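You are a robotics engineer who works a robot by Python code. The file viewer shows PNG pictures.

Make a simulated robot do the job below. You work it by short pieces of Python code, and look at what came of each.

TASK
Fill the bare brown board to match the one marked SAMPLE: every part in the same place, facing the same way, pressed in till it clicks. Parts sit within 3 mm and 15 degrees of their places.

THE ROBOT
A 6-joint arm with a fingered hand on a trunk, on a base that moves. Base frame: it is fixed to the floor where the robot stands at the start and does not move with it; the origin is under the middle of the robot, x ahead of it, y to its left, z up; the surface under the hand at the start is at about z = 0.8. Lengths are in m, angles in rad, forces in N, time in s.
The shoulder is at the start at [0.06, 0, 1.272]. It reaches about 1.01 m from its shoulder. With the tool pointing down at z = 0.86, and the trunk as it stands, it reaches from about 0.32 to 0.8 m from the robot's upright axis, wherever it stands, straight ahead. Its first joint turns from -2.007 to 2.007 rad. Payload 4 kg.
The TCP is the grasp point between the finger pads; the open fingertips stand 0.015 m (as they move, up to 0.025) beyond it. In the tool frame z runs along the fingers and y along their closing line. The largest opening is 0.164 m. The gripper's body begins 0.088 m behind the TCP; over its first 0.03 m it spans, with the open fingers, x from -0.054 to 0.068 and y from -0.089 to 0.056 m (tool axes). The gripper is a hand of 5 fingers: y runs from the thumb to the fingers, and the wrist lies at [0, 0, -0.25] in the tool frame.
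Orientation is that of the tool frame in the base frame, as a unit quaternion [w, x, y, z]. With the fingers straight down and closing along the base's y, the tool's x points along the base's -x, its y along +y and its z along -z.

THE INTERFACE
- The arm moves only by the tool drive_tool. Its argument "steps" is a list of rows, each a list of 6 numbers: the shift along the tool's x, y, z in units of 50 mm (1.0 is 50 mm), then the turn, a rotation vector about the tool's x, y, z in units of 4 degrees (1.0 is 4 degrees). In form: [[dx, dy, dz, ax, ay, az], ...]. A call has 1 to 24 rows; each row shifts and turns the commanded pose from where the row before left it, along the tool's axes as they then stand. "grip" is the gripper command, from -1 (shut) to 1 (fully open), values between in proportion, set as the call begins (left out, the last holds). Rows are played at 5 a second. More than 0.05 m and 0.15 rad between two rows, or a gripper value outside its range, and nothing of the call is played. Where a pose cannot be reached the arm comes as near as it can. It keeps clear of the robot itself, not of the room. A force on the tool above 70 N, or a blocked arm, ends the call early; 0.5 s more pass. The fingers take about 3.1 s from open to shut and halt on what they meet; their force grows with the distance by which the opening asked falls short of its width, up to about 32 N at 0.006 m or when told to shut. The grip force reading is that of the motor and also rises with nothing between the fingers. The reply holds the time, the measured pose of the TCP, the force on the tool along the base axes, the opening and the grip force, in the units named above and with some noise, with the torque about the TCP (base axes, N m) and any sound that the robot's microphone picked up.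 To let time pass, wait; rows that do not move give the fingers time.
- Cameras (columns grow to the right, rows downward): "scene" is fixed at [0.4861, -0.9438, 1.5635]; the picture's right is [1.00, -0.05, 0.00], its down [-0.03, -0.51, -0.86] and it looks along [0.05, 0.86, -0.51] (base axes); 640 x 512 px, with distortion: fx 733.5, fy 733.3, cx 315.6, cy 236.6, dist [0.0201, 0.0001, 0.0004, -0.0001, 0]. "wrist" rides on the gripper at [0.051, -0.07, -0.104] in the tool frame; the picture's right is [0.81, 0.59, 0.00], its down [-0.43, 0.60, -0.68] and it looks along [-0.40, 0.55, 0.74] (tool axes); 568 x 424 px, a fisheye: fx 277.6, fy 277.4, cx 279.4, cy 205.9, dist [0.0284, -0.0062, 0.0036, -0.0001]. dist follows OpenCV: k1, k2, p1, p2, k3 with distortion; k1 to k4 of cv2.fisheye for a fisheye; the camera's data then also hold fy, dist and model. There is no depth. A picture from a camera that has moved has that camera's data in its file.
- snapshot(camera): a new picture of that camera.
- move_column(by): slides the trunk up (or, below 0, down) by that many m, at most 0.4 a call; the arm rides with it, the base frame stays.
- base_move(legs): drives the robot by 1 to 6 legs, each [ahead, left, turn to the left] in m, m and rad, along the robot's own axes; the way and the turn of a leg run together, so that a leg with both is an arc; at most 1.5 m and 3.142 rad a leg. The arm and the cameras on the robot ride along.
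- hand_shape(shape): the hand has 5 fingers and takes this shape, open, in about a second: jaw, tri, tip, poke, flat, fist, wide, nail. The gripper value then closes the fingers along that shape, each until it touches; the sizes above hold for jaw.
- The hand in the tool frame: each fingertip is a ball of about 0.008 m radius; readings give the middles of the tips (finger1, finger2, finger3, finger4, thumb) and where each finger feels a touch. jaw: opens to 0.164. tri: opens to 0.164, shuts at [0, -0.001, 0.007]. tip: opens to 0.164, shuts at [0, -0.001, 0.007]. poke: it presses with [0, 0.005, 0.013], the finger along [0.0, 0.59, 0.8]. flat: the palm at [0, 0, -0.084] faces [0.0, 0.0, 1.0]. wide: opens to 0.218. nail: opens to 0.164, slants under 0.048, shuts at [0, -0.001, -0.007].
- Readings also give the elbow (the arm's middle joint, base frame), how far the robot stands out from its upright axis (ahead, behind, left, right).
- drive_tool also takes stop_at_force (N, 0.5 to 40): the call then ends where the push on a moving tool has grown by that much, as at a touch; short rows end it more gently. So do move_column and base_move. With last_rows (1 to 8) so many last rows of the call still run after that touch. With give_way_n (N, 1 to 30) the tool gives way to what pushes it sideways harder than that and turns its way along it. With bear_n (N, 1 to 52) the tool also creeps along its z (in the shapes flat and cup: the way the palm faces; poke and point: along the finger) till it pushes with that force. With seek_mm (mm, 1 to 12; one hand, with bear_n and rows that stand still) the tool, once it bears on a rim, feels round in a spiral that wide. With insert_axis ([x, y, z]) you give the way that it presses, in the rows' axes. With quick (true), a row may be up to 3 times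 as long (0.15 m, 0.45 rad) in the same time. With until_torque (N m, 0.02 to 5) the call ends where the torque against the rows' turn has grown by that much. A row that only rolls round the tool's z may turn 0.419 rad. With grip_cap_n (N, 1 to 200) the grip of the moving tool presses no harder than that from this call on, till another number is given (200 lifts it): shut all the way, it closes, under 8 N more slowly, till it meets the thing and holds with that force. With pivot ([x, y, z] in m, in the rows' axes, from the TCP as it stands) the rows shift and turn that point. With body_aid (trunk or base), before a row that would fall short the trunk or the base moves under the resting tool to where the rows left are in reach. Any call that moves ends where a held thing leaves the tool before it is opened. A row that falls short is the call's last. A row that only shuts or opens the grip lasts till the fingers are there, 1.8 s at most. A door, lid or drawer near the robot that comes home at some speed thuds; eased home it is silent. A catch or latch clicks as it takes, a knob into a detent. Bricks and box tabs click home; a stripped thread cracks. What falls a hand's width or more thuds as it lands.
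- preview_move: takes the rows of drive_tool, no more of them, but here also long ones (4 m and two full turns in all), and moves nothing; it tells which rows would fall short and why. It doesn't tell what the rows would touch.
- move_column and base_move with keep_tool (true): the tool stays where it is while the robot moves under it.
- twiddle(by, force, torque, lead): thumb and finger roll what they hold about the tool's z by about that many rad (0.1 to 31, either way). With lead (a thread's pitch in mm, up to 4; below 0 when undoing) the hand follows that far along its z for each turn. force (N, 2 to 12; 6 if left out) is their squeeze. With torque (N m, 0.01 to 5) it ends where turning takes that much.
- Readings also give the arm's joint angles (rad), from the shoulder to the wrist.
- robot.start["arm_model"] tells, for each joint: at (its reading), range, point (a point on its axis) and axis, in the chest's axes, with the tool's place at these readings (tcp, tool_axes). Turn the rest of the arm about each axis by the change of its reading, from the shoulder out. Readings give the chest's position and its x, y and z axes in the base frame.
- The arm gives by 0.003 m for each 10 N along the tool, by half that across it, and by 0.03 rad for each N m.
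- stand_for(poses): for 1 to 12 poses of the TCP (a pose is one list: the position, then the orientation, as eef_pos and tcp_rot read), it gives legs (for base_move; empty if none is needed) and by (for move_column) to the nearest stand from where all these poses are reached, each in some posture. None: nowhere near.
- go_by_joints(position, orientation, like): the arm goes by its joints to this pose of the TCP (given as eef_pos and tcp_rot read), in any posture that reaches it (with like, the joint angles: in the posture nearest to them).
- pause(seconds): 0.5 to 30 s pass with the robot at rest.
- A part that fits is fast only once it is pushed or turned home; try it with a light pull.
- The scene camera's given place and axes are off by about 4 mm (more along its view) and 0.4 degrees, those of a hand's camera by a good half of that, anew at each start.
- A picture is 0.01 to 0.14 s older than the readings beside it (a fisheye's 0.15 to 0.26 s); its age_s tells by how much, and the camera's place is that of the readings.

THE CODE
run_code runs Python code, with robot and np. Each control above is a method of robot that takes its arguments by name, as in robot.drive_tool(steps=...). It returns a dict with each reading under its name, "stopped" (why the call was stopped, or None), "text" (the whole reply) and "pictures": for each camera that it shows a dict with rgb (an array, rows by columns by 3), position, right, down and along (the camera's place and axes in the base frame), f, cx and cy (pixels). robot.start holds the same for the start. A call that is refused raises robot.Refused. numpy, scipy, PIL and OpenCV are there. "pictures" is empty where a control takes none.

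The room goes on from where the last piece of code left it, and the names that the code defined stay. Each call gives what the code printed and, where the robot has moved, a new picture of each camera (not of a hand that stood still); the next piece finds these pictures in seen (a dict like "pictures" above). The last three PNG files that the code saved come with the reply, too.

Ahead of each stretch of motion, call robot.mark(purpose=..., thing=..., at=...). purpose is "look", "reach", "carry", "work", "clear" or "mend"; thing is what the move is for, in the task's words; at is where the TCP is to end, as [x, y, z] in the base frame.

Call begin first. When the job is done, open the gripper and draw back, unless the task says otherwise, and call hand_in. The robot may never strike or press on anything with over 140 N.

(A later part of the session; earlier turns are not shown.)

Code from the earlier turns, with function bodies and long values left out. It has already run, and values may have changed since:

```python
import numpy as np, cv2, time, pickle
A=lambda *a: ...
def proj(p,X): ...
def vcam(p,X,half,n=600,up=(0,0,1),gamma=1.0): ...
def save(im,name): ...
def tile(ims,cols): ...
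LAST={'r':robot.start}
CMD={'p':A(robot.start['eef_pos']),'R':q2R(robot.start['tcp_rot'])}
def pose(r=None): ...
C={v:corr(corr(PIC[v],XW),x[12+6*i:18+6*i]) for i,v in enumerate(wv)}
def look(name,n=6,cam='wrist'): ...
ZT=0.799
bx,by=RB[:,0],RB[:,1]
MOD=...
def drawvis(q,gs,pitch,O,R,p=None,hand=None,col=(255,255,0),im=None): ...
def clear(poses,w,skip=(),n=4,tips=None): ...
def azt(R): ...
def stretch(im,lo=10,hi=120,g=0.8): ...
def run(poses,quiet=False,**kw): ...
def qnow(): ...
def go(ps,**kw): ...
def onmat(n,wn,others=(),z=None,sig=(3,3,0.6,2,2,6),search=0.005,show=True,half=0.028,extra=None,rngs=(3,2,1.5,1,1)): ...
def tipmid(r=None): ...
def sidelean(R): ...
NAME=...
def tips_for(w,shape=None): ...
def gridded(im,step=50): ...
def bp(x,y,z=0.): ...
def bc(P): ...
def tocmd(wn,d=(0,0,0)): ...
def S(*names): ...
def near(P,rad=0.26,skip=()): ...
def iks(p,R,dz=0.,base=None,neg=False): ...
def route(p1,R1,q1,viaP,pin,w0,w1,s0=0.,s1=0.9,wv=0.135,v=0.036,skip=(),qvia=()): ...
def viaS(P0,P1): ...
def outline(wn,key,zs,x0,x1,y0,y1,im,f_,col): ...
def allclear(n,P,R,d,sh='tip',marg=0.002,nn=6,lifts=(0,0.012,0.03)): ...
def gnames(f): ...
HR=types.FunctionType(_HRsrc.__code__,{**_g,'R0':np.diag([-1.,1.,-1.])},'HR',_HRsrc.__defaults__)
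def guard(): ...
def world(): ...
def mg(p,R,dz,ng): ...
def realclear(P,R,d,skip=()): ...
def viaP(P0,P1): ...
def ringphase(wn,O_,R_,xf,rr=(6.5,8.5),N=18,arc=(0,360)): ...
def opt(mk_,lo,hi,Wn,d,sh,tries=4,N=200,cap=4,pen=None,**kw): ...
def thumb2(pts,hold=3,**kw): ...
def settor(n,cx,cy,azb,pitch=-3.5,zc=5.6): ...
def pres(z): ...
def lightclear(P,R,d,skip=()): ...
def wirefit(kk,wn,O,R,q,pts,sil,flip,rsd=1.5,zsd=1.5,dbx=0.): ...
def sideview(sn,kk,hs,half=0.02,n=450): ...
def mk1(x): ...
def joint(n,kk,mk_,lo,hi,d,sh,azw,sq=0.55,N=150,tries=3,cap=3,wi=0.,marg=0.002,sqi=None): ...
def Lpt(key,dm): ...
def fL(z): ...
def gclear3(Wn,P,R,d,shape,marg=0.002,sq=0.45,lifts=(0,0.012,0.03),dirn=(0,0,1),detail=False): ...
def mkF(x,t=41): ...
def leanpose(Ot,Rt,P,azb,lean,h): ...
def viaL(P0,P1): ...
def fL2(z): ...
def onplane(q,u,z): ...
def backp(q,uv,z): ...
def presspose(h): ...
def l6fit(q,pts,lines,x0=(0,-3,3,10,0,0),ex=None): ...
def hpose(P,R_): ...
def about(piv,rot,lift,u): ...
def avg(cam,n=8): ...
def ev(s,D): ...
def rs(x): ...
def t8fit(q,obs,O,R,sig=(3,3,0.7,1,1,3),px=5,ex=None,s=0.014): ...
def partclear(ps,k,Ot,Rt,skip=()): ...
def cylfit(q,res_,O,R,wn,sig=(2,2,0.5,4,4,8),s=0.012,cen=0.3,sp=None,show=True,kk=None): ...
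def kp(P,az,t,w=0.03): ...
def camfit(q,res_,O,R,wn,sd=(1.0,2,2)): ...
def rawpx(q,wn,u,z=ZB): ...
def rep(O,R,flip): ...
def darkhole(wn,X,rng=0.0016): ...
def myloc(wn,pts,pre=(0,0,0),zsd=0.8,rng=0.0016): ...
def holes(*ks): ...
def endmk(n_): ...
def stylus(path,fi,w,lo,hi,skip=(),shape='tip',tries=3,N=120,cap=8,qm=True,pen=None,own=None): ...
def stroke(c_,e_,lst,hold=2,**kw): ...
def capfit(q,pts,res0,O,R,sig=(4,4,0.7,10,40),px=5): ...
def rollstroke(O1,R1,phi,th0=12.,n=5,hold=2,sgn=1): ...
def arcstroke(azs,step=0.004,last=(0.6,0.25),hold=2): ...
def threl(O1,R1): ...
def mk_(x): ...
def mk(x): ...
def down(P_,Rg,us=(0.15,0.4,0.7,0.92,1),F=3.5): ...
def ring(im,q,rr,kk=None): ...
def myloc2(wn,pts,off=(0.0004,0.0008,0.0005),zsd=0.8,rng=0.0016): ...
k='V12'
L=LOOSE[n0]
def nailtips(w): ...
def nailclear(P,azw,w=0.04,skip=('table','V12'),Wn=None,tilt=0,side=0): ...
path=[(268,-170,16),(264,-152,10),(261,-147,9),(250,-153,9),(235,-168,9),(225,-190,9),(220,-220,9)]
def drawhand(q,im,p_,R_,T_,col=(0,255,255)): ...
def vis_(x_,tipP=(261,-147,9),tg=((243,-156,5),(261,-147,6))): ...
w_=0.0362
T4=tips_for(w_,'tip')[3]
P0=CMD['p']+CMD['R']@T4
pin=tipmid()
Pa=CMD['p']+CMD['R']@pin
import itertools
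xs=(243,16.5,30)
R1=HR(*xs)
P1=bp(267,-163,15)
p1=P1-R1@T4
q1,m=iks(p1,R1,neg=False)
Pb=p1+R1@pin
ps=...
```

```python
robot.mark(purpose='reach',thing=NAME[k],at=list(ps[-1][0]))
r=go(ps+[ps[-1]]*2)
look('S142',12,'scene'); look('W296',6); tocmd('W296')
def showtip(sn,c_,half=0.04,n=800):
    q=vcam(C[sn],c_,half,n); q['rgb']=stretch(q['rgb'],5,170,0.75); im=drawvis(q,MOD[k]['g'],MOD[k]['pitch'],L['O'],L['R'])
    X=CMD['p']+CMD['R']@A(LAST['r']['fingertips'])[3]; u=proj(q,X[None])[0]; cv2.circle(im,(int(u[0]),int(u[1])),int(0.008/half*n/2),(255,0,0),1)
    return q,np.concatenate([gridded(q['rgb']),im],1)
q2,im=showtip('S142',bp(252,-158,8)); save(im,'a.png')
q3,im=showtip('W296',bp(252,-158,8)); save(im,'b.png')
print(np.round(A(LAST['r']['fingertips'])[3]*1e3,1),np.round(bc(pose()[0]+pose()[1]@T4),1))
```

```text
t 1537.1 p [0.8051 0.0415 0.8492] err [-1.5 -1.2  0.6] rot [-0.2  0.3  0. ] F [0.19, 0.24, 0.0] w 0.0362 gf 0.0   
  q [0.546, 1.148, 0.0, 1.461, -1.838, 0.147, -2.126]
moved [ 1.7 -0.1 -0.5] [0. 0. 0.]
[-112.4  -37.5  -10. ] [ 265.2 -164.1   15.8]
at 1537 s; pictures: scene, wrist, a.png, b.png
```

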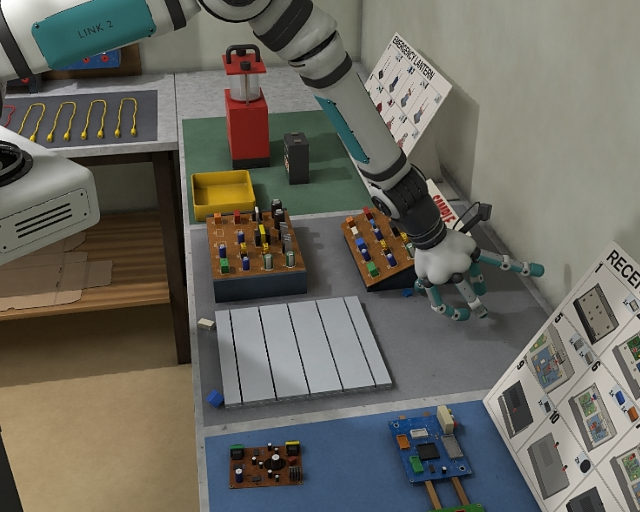

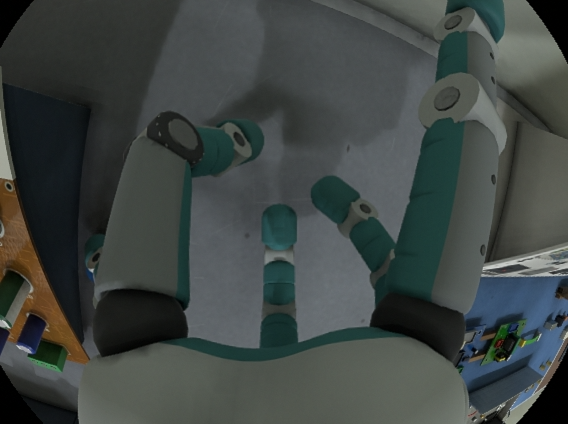

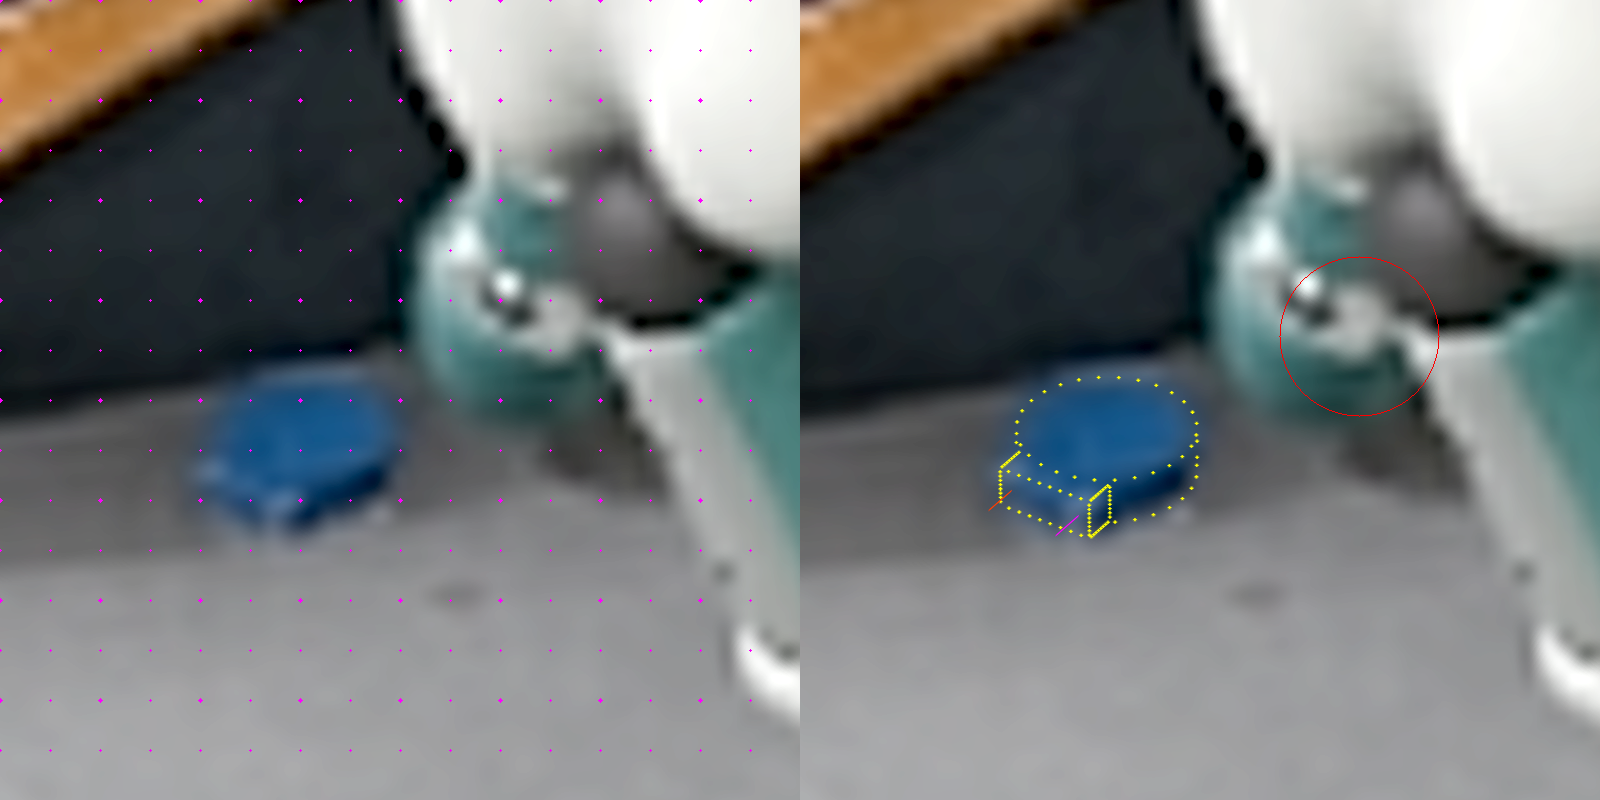

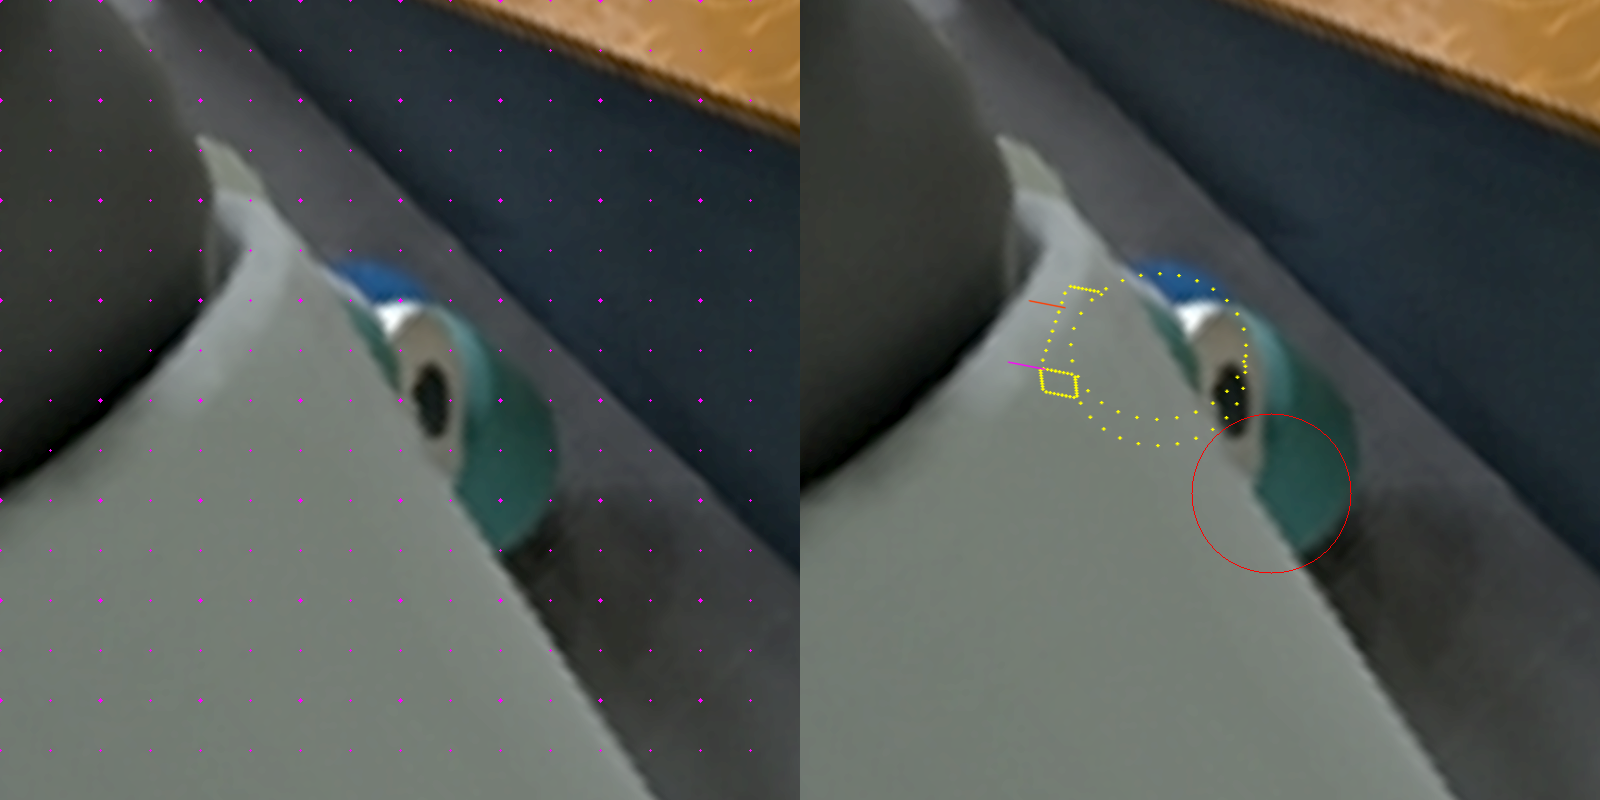

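```python
print([np.round(bc(X),1).tolist() for X in backp(q3,[(262,62),(400,200),(500,292),(700,482),(790,565)],ZT)])
print([np.round(bc(X),1).tolist() for X in backp(q2,[(20,415),(150,395),(380,352)],ZT)])
def discfit(sn,L,show=None):
    """the blue disc's top face in a scene picture"""
    ims=onmat('V12',sn,sig=(6,6,0.05,0.05,0.05,25),search=0.006,show=False,half=0.03); return ims
import copy
Lb=copy.deepcopy(L); ims=discfit('S142',L); save(tile(ims,len(ims)),'a.png'); print(np.round(bc(L['O']+L['R'][:,2]*0.0112),1),np.round(bc(Lb['O']+Lb['R'][:,2]*0.0112),1))
```

```text
[[201.9, -137.8, 0.0], [227.8, -138.2, 0.0], [244.3, -137.7, 0.0], [275.2, -137.4, 0.0], [287.8, -137.0, 0.0]]
[[218.8, -136.9, 0.0], [232.3, -137.9, 0.0], [256.8, -138.3, 0.0]]
V12 centre [0.7109 0.1348 0.8018] moved [-0.9 -0.6 -0. ] az 48.9 pitch 0.2 roll 0.0 score 0.58
[ 241.8 -156.5    2.8] [ 242.8 -156.     2.8]
at 1537 s; pictures: a.png
```

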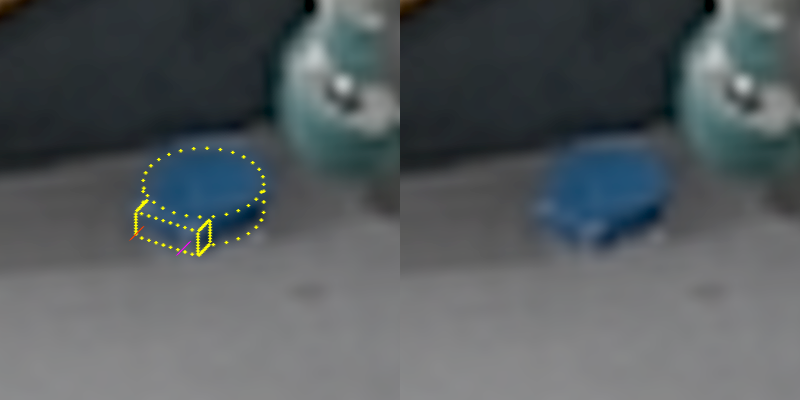

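```python
def bluecen(sn,guess,half=0.03):
    q=vcam(C[sn],bp(guess[0],guess[1],3.5),half,300); f=q['rgb'].astype(float); b=(f[...,2]-f[...,0])/(f.sum(2)+30); g=(f[...,2]-f[...,1])/(f.sum(2)+30)
    m=((b>0.17)&(g>0.05)).astype(np.uint8); n_,lab,st,ce=cv2.connectedComponentsWithStats(m); i=1+st[1:,4].argmax(); X=backp(q,[ce[i]],ZT+0.0035)[0]
    return bc(X)[:2],st[i,4],q,(lab==i)
for sn in ('S141','S142'):
    c_,a_,q,m=bluecen(sn,(243,-156)); print(np.round(c_,1),a_)
save(np.concatenate([stretch(q['rgb'],5,170,0.75),np.dstack([m*255]*3).astype(np.uint8)],1),'a.png')
DC=A(242.5,-156)-c_
for xs_ in ((243,16.5,30),(245,20,30),(248,21,30)):
    R_=HR(*xs_); print(xs_,[(Pq[:2],clear([(bp(*Pq)-R_@T4,R_)],w_,skip=('V12','stand','table'),n=1)[0][:3]) for Pq in [(263,-150,9),(252,-150,9),(242,-150.5,9),(232,-153,9),(224,-160,9)]],np.round(iks(bp(240,-151,9)-R_@T4,R_)[0][4:],2),np.round(vis_(xs_)))
```

```text
[ 242.  -155.6] 6505
[ 241.9 -156.4] 5923
(243, 16.5, 30) [((263, -150), (9.0, 'sample', 'f4.1')), ((252, -150), (7.1, 'sample', 'f4.1')), ((242, -150.5), (4.9, 'sample', 'f4.1')), ((232, -153), (5.5, 'sample', 'f4.1')), ((224, -160), (9.3, 'sample', 'f4.1'))] [-2.15  0.19 -1.79] [18.  3.]
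(245, 20, 30) [((263, -150), (11.6, 'sample', 'f4.1')), ((252, -150), (9.2, 'sample', 'f4.1')), ((242, -150.5), (7.0, 'sample', 'f4.1')), ((232, -153), (7.0, 'sample', 'f4.1')), ((224, -160), (10.9, 'sample', 'f4.1'))] [-2.67  0.19 -1.28] [18.  3.]
(248, 21, 30) [((263, -150), (12.8, 'sample', 'f4.1')), ((252, -150), (10.2, 'sample', 'f4.1')), ((242, -150.5), (8.0, 'sample', 'f4.1')), ((232, -153), (7.8, 'sample', 'f4.1')), ((224, -160), (11.6, 'sample', 'f4.1'))] [-2.95  0.18 -1.05] [21.  7.]
at 1537 s; pictures: a.png
```

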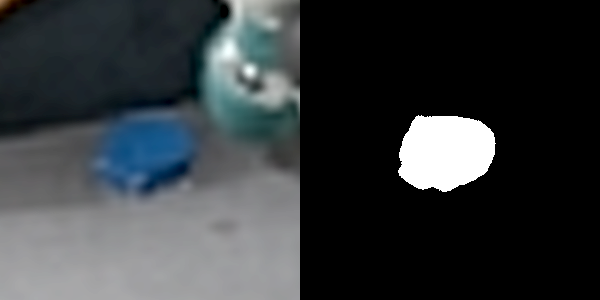

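```python
Rst=CMD['R'].copy(); TRK=[]
def sty(pts,hold=1,F=3,R_=None,purpose='work'):
    R_=Rst if R_ is None else R_
    ps=[(bp(*x_)-R_@T4,R_) for x_ in pts]; robot.mark(purpose=purpose,thing=NAME[k],at=list(ps[-1][0]))
    r=run(ps+[ps[-1]]*hold,stop_at_force=F); return r
def track(sn,guess,show=True):
    look(sn,6,'scene'); c_,a_,q,m=bluecen(sn,guess); c_=c_+DC; tp=bc(CMD['p']+CMD['R']@T4); Se=tp[:2]+SOFF; e=c_-Se
    print('disc',np.round(c_,1),'area',a_,'tip',np.round(tp,1),'D %.1f theta %.0f'%(np.linalg.norm(e),np.degrees(np.arctan2(e[1],e[0]))%360)); TRK.append((c_,tp))
    if show:
        q=vcam(C[sn],bp(c_[0]+5,c_[1],8),0.04,800); im=stretch(q['rgb'],5,170,0.75)
        u=proj(q,bp(*tp)[None])[0]; cv2.circle(im,(int(u[0]),int(u[1])),80,(255,0,0),1); u=proj(q,bp(c_[0],c_[1],5.1)[None])[0]; cv2.circle(im,(int(u[0]),int(u[1])),4,(255,255,0),1); save(im,'a.png')
    return c_,tp
SOFF=A(-2.5,-1)
r=sty([(266.5,-158,12.5),(265.5,-153,10.3),(263,-150.5,9.5),(259,-150.2,9.5),(255,-150.2,9.5),(251,-150.2,9.5)])
c_,tp=track('S143',(232,-160))
```

```text
t 1538.8 p [0.7878 0.0511 0.8443] err [-1.3 -2.4  1.2] rot [-0.2  0.3  0.1] F [0.4, -0.3, -0.8] w 0.0362 gf 0.1   
disc [ 236.3 -157.2] area 6622 tip [ 251.  -150.2    9.5] D 13.6 theta 206
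at 1539 s; pictures: scene, wrist, a.png
```

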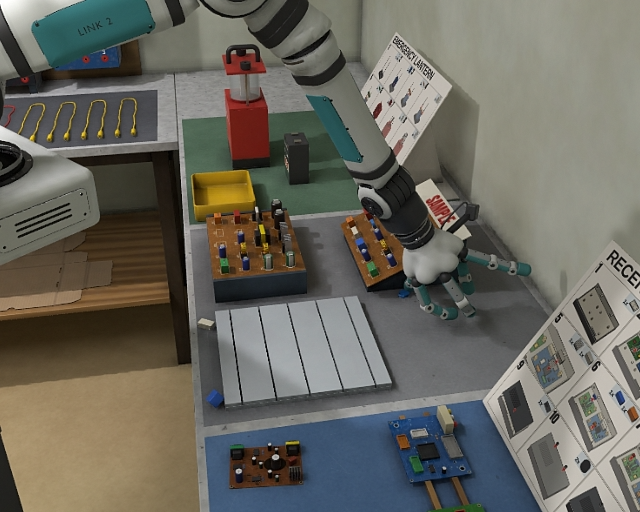

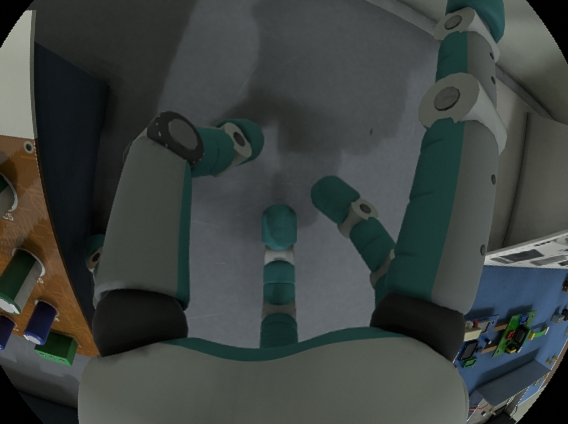

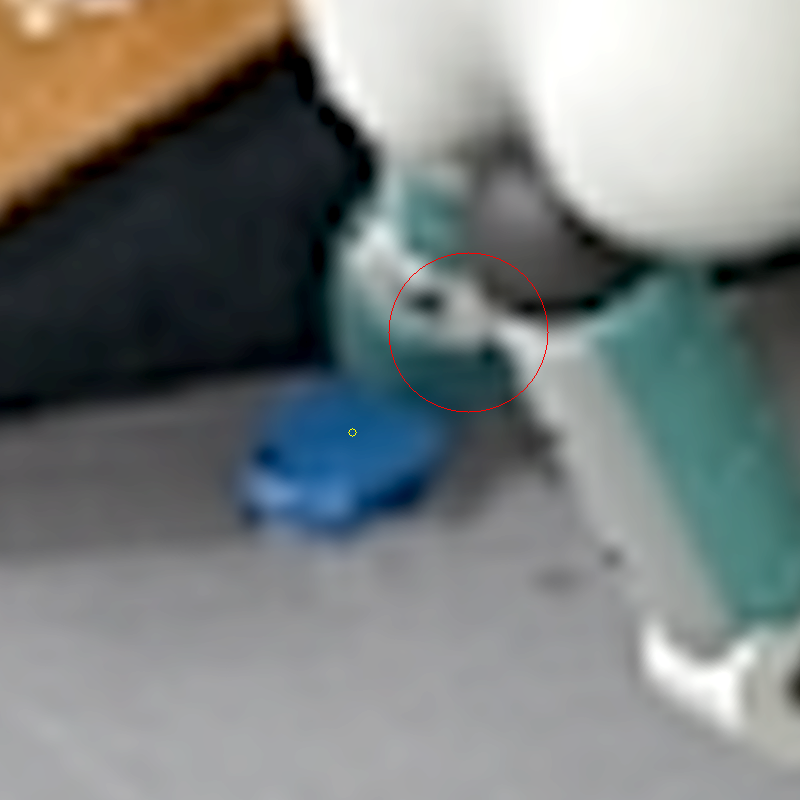

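```python
SOFF=A(-0.5,0)
r=sty([(246.5,-150.2,9.1),(242,-150.4,9.0),(237.5,-150.8,9.0)])
c_,tp=track('S144',(224,-162))
```

```text
t 1539.8 p [0.773  0.0502 0.8439] err [-2.8 -1.1  1.3] rot [-0.2  0.3  0.1] F [-0.2, 0.3, -0.1] w 0.0362 gf 0.0   
disc [ 227.1 -161.4] area 6982 tip [ 237.5 -150.8    9. ] D 14.5 theta 227
at 1540 s; pictures: scene, wrist, a.png
```

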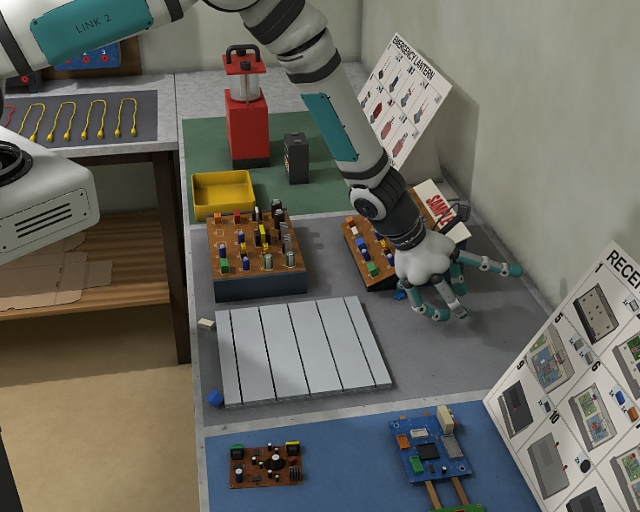

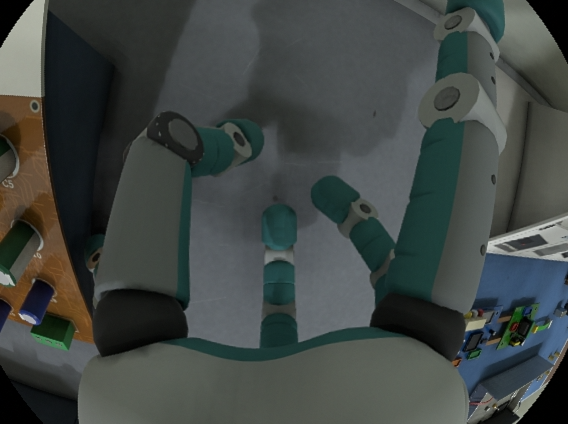

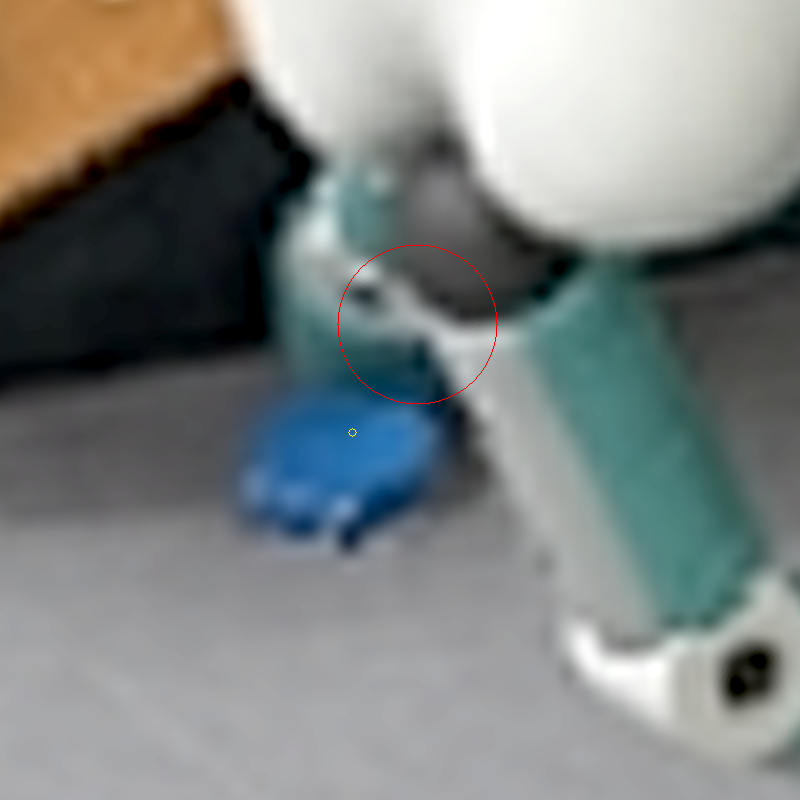

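```python
def bluecen(sn,guess,half=0.03):
    q=vcam(C[sn],bp(guess[0],guess[1],3.5),half,300); f=q['rgb'].astype(float); e=f[...,2]-0.5*f[...,1]-0.5*f[...,0]; e2=f[...,2]-f[...,1]
    m=((e>0.5*np.percentile(e,99))&(e2>0.45*np.percentile(e2,99))).astype(np.uint8); n_,lab,st,ce=cv2.connectedComponentsWithStats(m); i=1+st[1:,4].argmax(); X=backp(q,[ce[i]],ZT+0.0045)[0]
    return bc(X)[:2],st[i,4],q,(lab==i)
ims=[]
for sn,g0 in (('S141',(243,-156)),('S142',(243,-156)),('S143',(236,-158)),('S144',(227,-163))):
    c_,a_,q,m=bluecen(sn,g0); print(sn,np.round(c_,1),a_); im=stretch(q['rgb'],5,170,0.75); cs,_=cv2.findContours(m.astype(np.uint8),cv2.RETR_EXTERNAL,cv2.CHAIN_APPROX_NONE); cv2.drawContours(im,cs,-1,(255,255,0),1); ims.append(cv2.resize(im,None,fx=1.5,fy=1.5))
save(np.concatenate(ims,1),'a.png')
```

```text
S141 [ 241.4 -157.3] 4913
S142 [ 241.3 -157.5] 5109
S143 [ 233.9 -160.1] 5047
S144 [ 224.8 -164.2] 4797
at 1540 s; pictures: a.png
```

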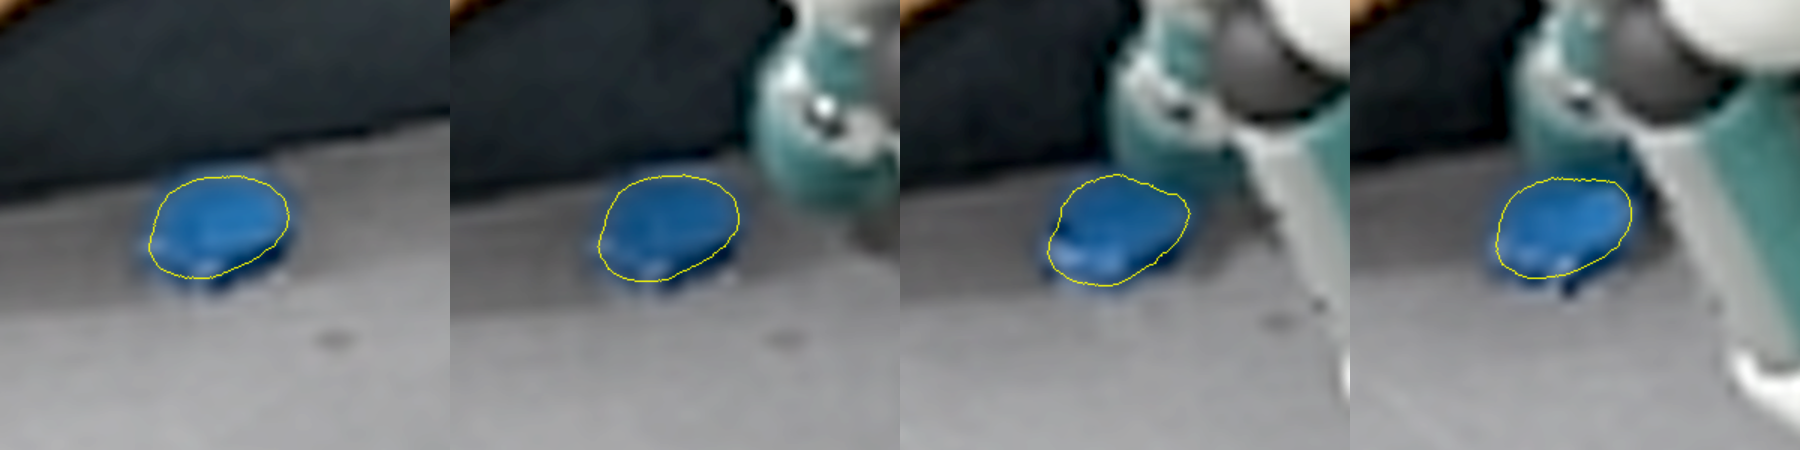

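```python
DC=A(1.15,1.4)
def step(psi,ds,z=9.0,n=3):
    tp=bc(CMD['p']+CMD['R']@T4); e=A(np.cos(np.radians(psi)),np.sin(np.radians(psi)))
    return sty([tuple(tp[:2]+e*ds*(i+1)/n)+(z,) for i in range(n)])
r=step(205,14)
c_,tp=track('S145',(219,-172))
```

```text
t 1540.8 p [0.7619 0.0421 0.8447] err [-2.  -1.8  2.1] rot [-0.2  0.3  0. ] F [0.0, -0.3, -0.5] w 0.0362 gf 0.1   
disc [ 216.  -170.8] area 4913 tip [ 224.8 -156.7    9. ] D 16.4 theta 239
at 1541 s; pictures: scene, wrist, a.png
```

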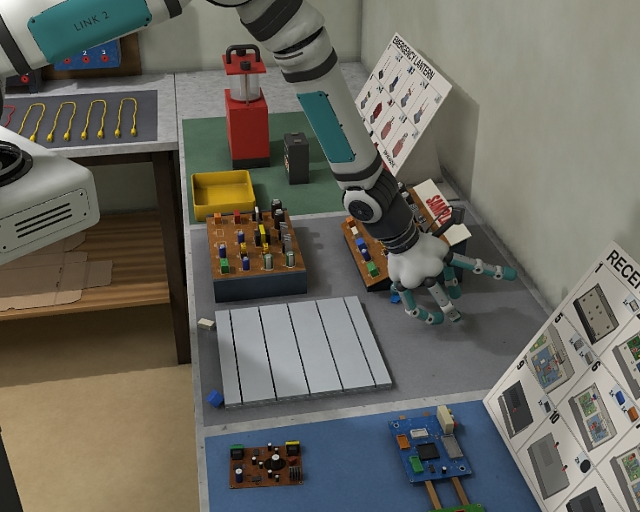

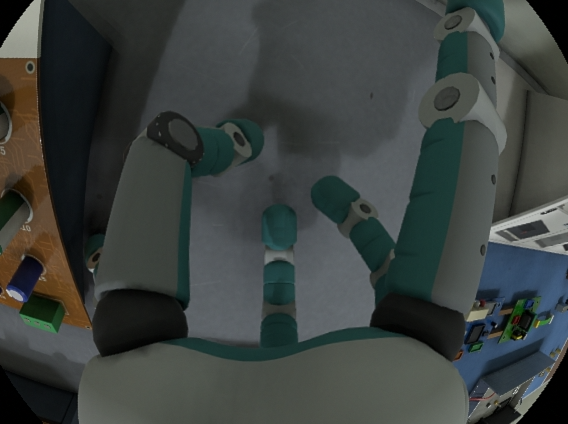

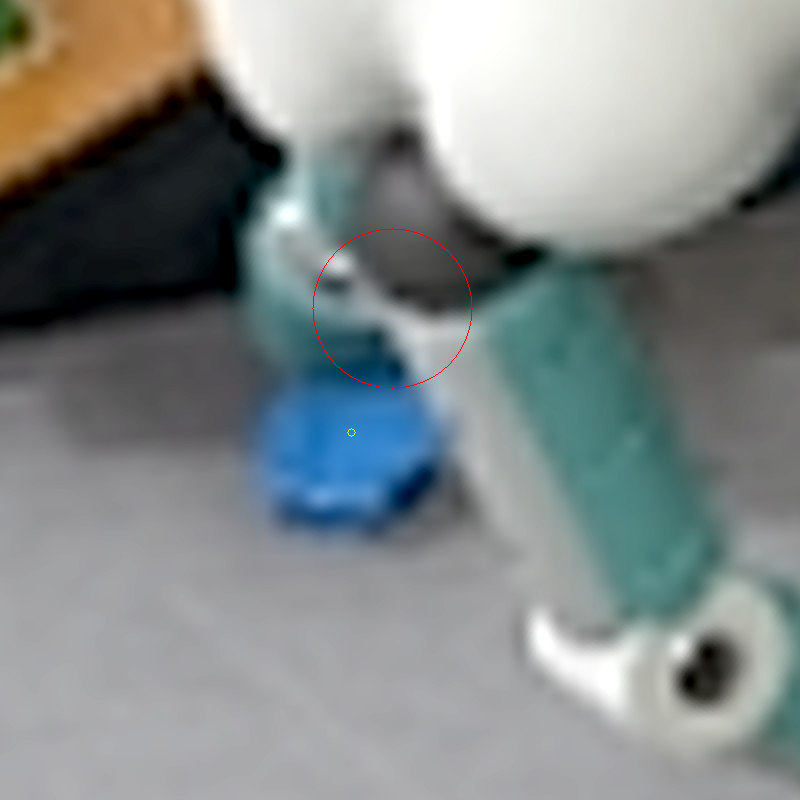

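```python
SOFF=A(-2.3,0.3)
r=step(214,13)
c_,tp=track('S146',(208,-180))
```

```text
t 1541.8 p [0.7526 0.0348 0.8435] err [-1.5 -0.6  0.9] rot [-0.2  0.3  0.1] F [0.5, 0.2, 0.0] w 0.0362 gf 0.1   
disc [ 207.8 -179.8] area 4245 tip [ 214. -164.    9.] D 16.6 theta 256
at 1542 s; pictures: scene, wrist, a.png
```

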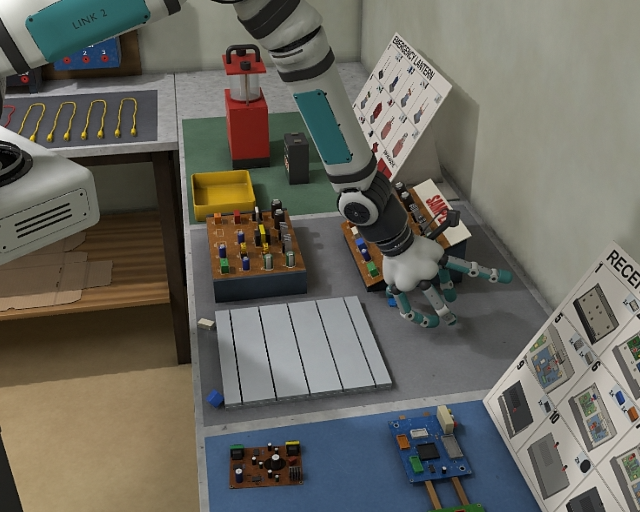

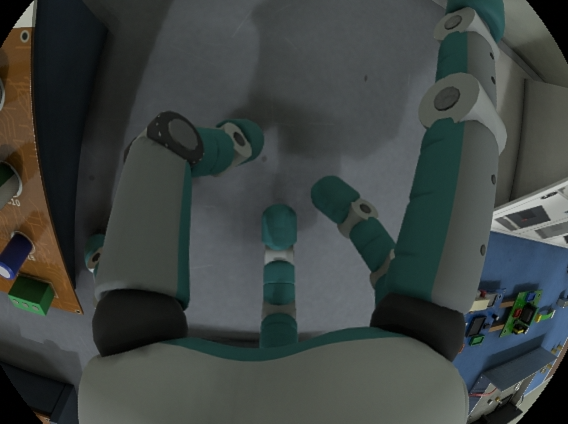

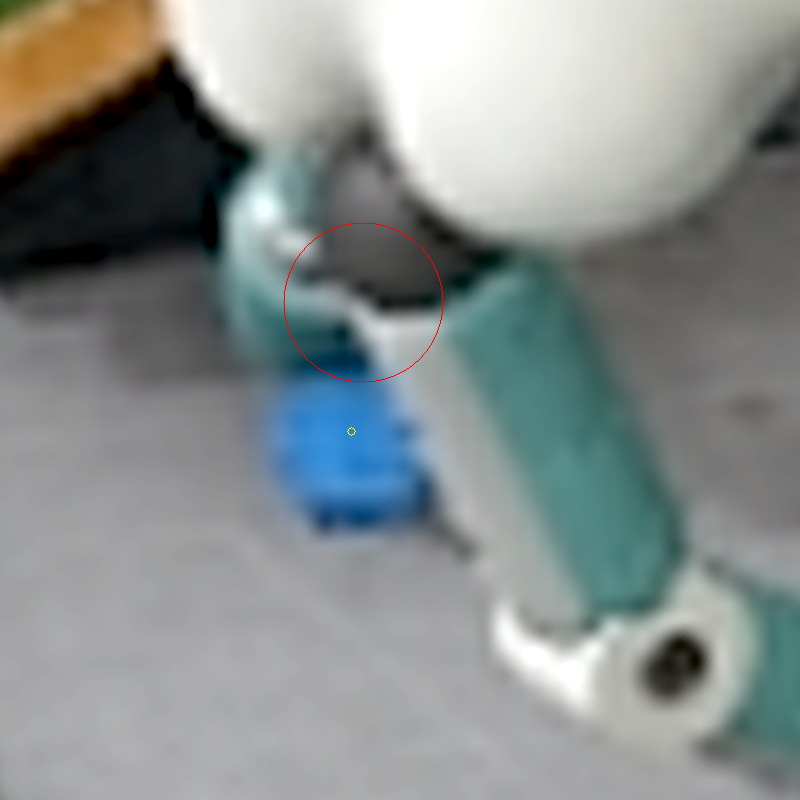

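```python
SOFF=A(0.,0.)
r=step(248,18)
c_,tp=track('S147',(203,-197))
```

```text
t 1542.9 p [0.747  0.0172 0.8431] err [-2.4 -0.8  0.5] rot [-0.3  0.3  0.1] F [-0.4, -0.6, -1.0] w 0.0362 gf 0.0   
disc [ 201.8 -196.9] area 3490 tip [ 207.3 -180.7    9. ] D 17.1 theta 251
at 1543 s; pictures: scene, wrist, a.png
```

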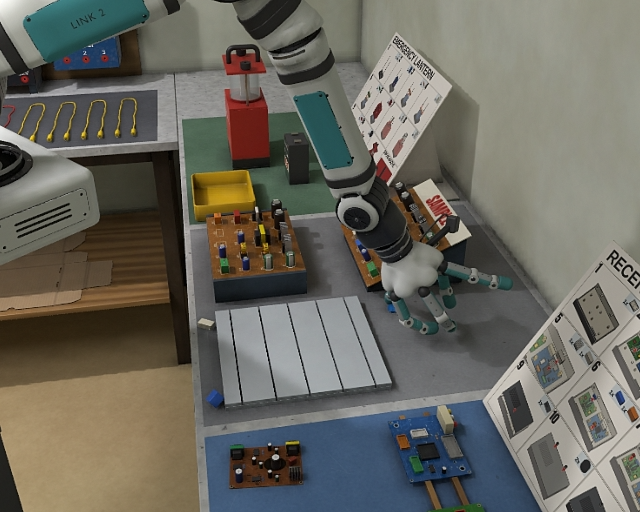

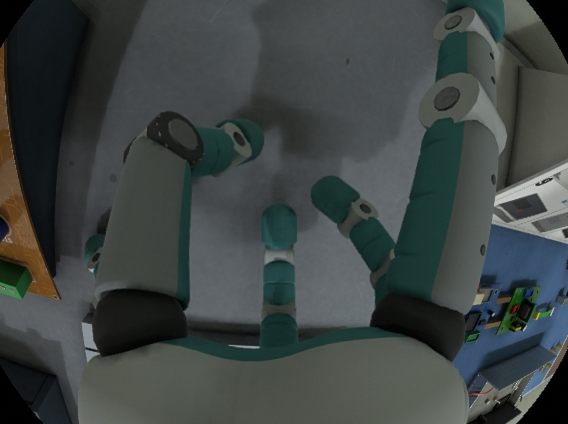

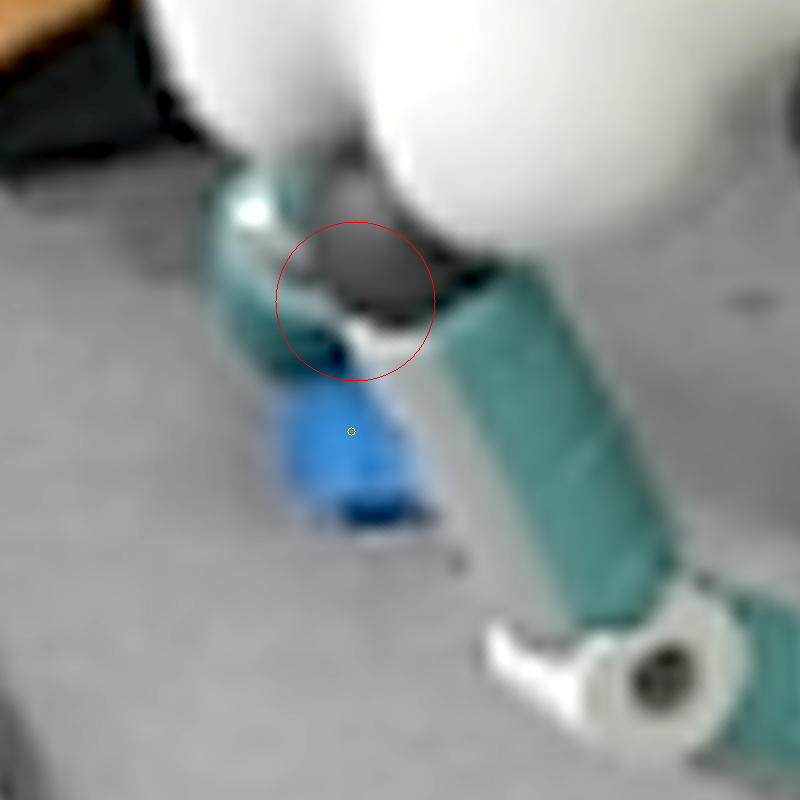

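```python
r=step(256,21)
c_,tp=track('S148',(198,-218))
```

```text
t 1544.1 p [ 0.7447 -0.0044  0.8443] err [-2.1 -1.5  1.7] rot [-0.1  0.2  0.1] F [-0.2, -0.5, 0.0] w 0.0362 gf 0.0   
disc [ 197.2 -217. ] area 3170 tip [ 202.2 -201.1    9. ] D 16.7 theta 253
at 1544 s; pictures: scene, wrist, a.png
```

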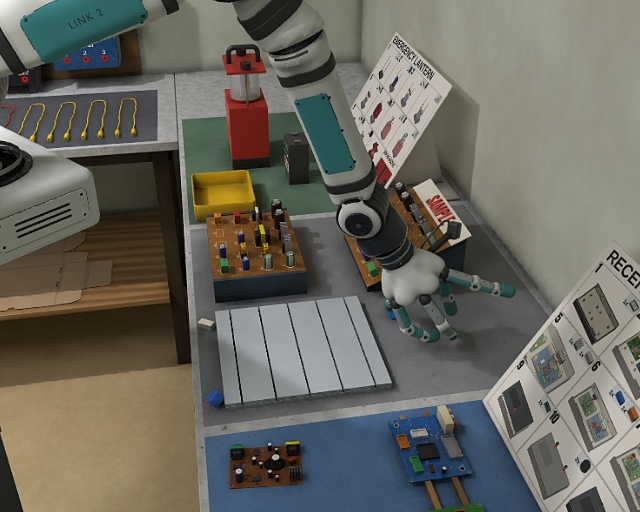

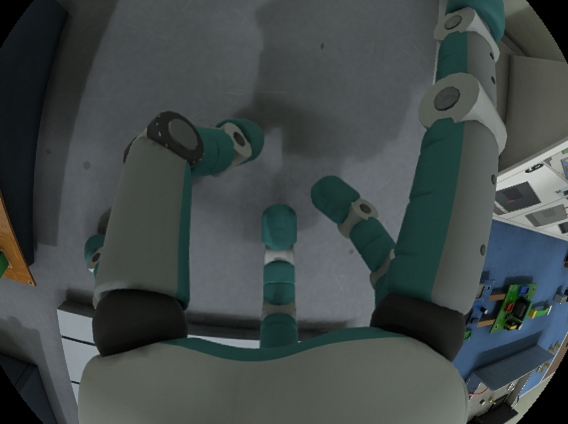

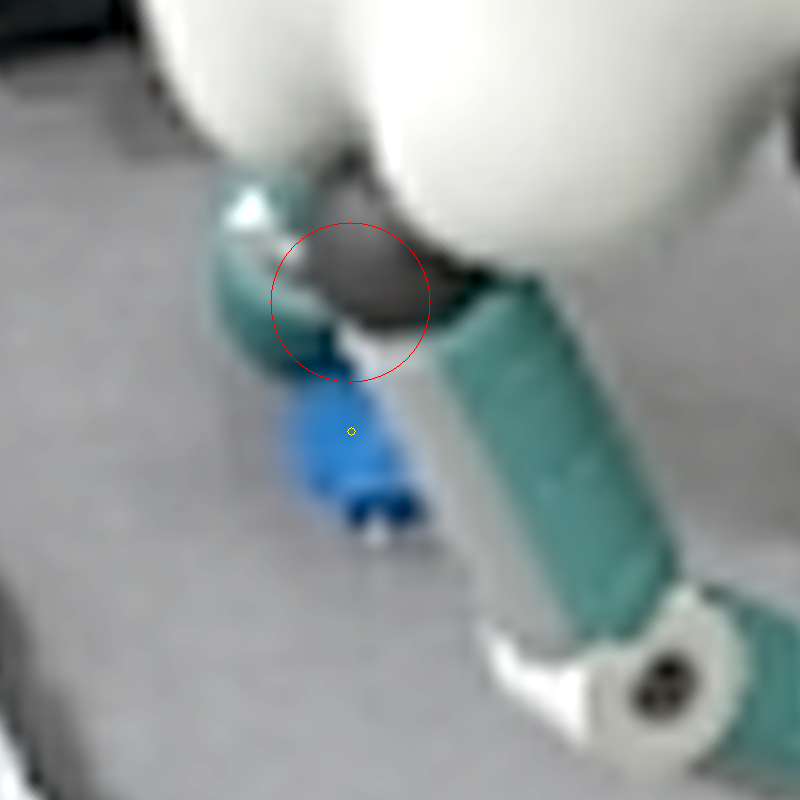

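```python
r=step(262,23)
c_,tp=track('S149',(194,-241))
Wn=near(bp(200,-240,0),0.35,('table','V12'))
print([(az,)+nailclear(bp(196,-241,0),az+6.9,Wn=Wn)[0][:3] for az in range(0,360,10) if nailclear(bp(196,-241,0),az+6.9,Wn=Wn)[0][0]>0])
```

```text
t 1545.7 p [ 0.7448 -0.0272  0.8437] err [-1.6 -1.3  1.1] rot [-0.3  0.3  0.1] F [0.4, 0.3, 0.3] w 0.0362 gf 0.1   
disc [ 194.6 -239.8] area 2713 tip [ 199.  -223.9    9. ] D 16.5 theta 254
[(10, 2.2, 'plate', 'th.1'), (20, 3.5, 'plate', 'th.1'), (30, 3.1, 'plate', 'f1.0'), (40, 3.0, 'plate', 'f1.0'), (50, 3.0, 'plate', 'f1.0'), (60, 3.0, 'plate', 'f1.0'), (70, 3.0, 'plate', 'f1.0'), (80, 3.0, 'plate', 'f1.0'), (90, 3.0, 'plate', 'f1.0'), (100, 3.0, 'plate', 'f1.0'), (110, 3.0, 'plate', 'f1.0'), (120, 3.0, 'plate', 'f1.0'), (130, 2.6, 'plate', 'f2.1'), (140, 1.9, 'plate', 'f2.1'), (150, 1.9, 'plate', 'f2.1'), (160, 1.0, 'sample', 'f4.1'), (220, 1.9, 'plate', 'f3.1'), (230, 2.6, 'plate', 'f3.1'), (240, 4.2, 'plate', 'f3.1'), (250, 3.0, 'plate', 'f4.0'), (260, 3.0, 'plate', 'f4.0'), (270, 3.0, 'plate', 'f4.0'), (280, 3.0, 'plate', 'f4.0'), (290, 3.0, 'plate', 'f4.0'), (300, 3.0, 'plate', 'f4.0')]
at 1546 s; pictures: scene, wrist, a.png
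```

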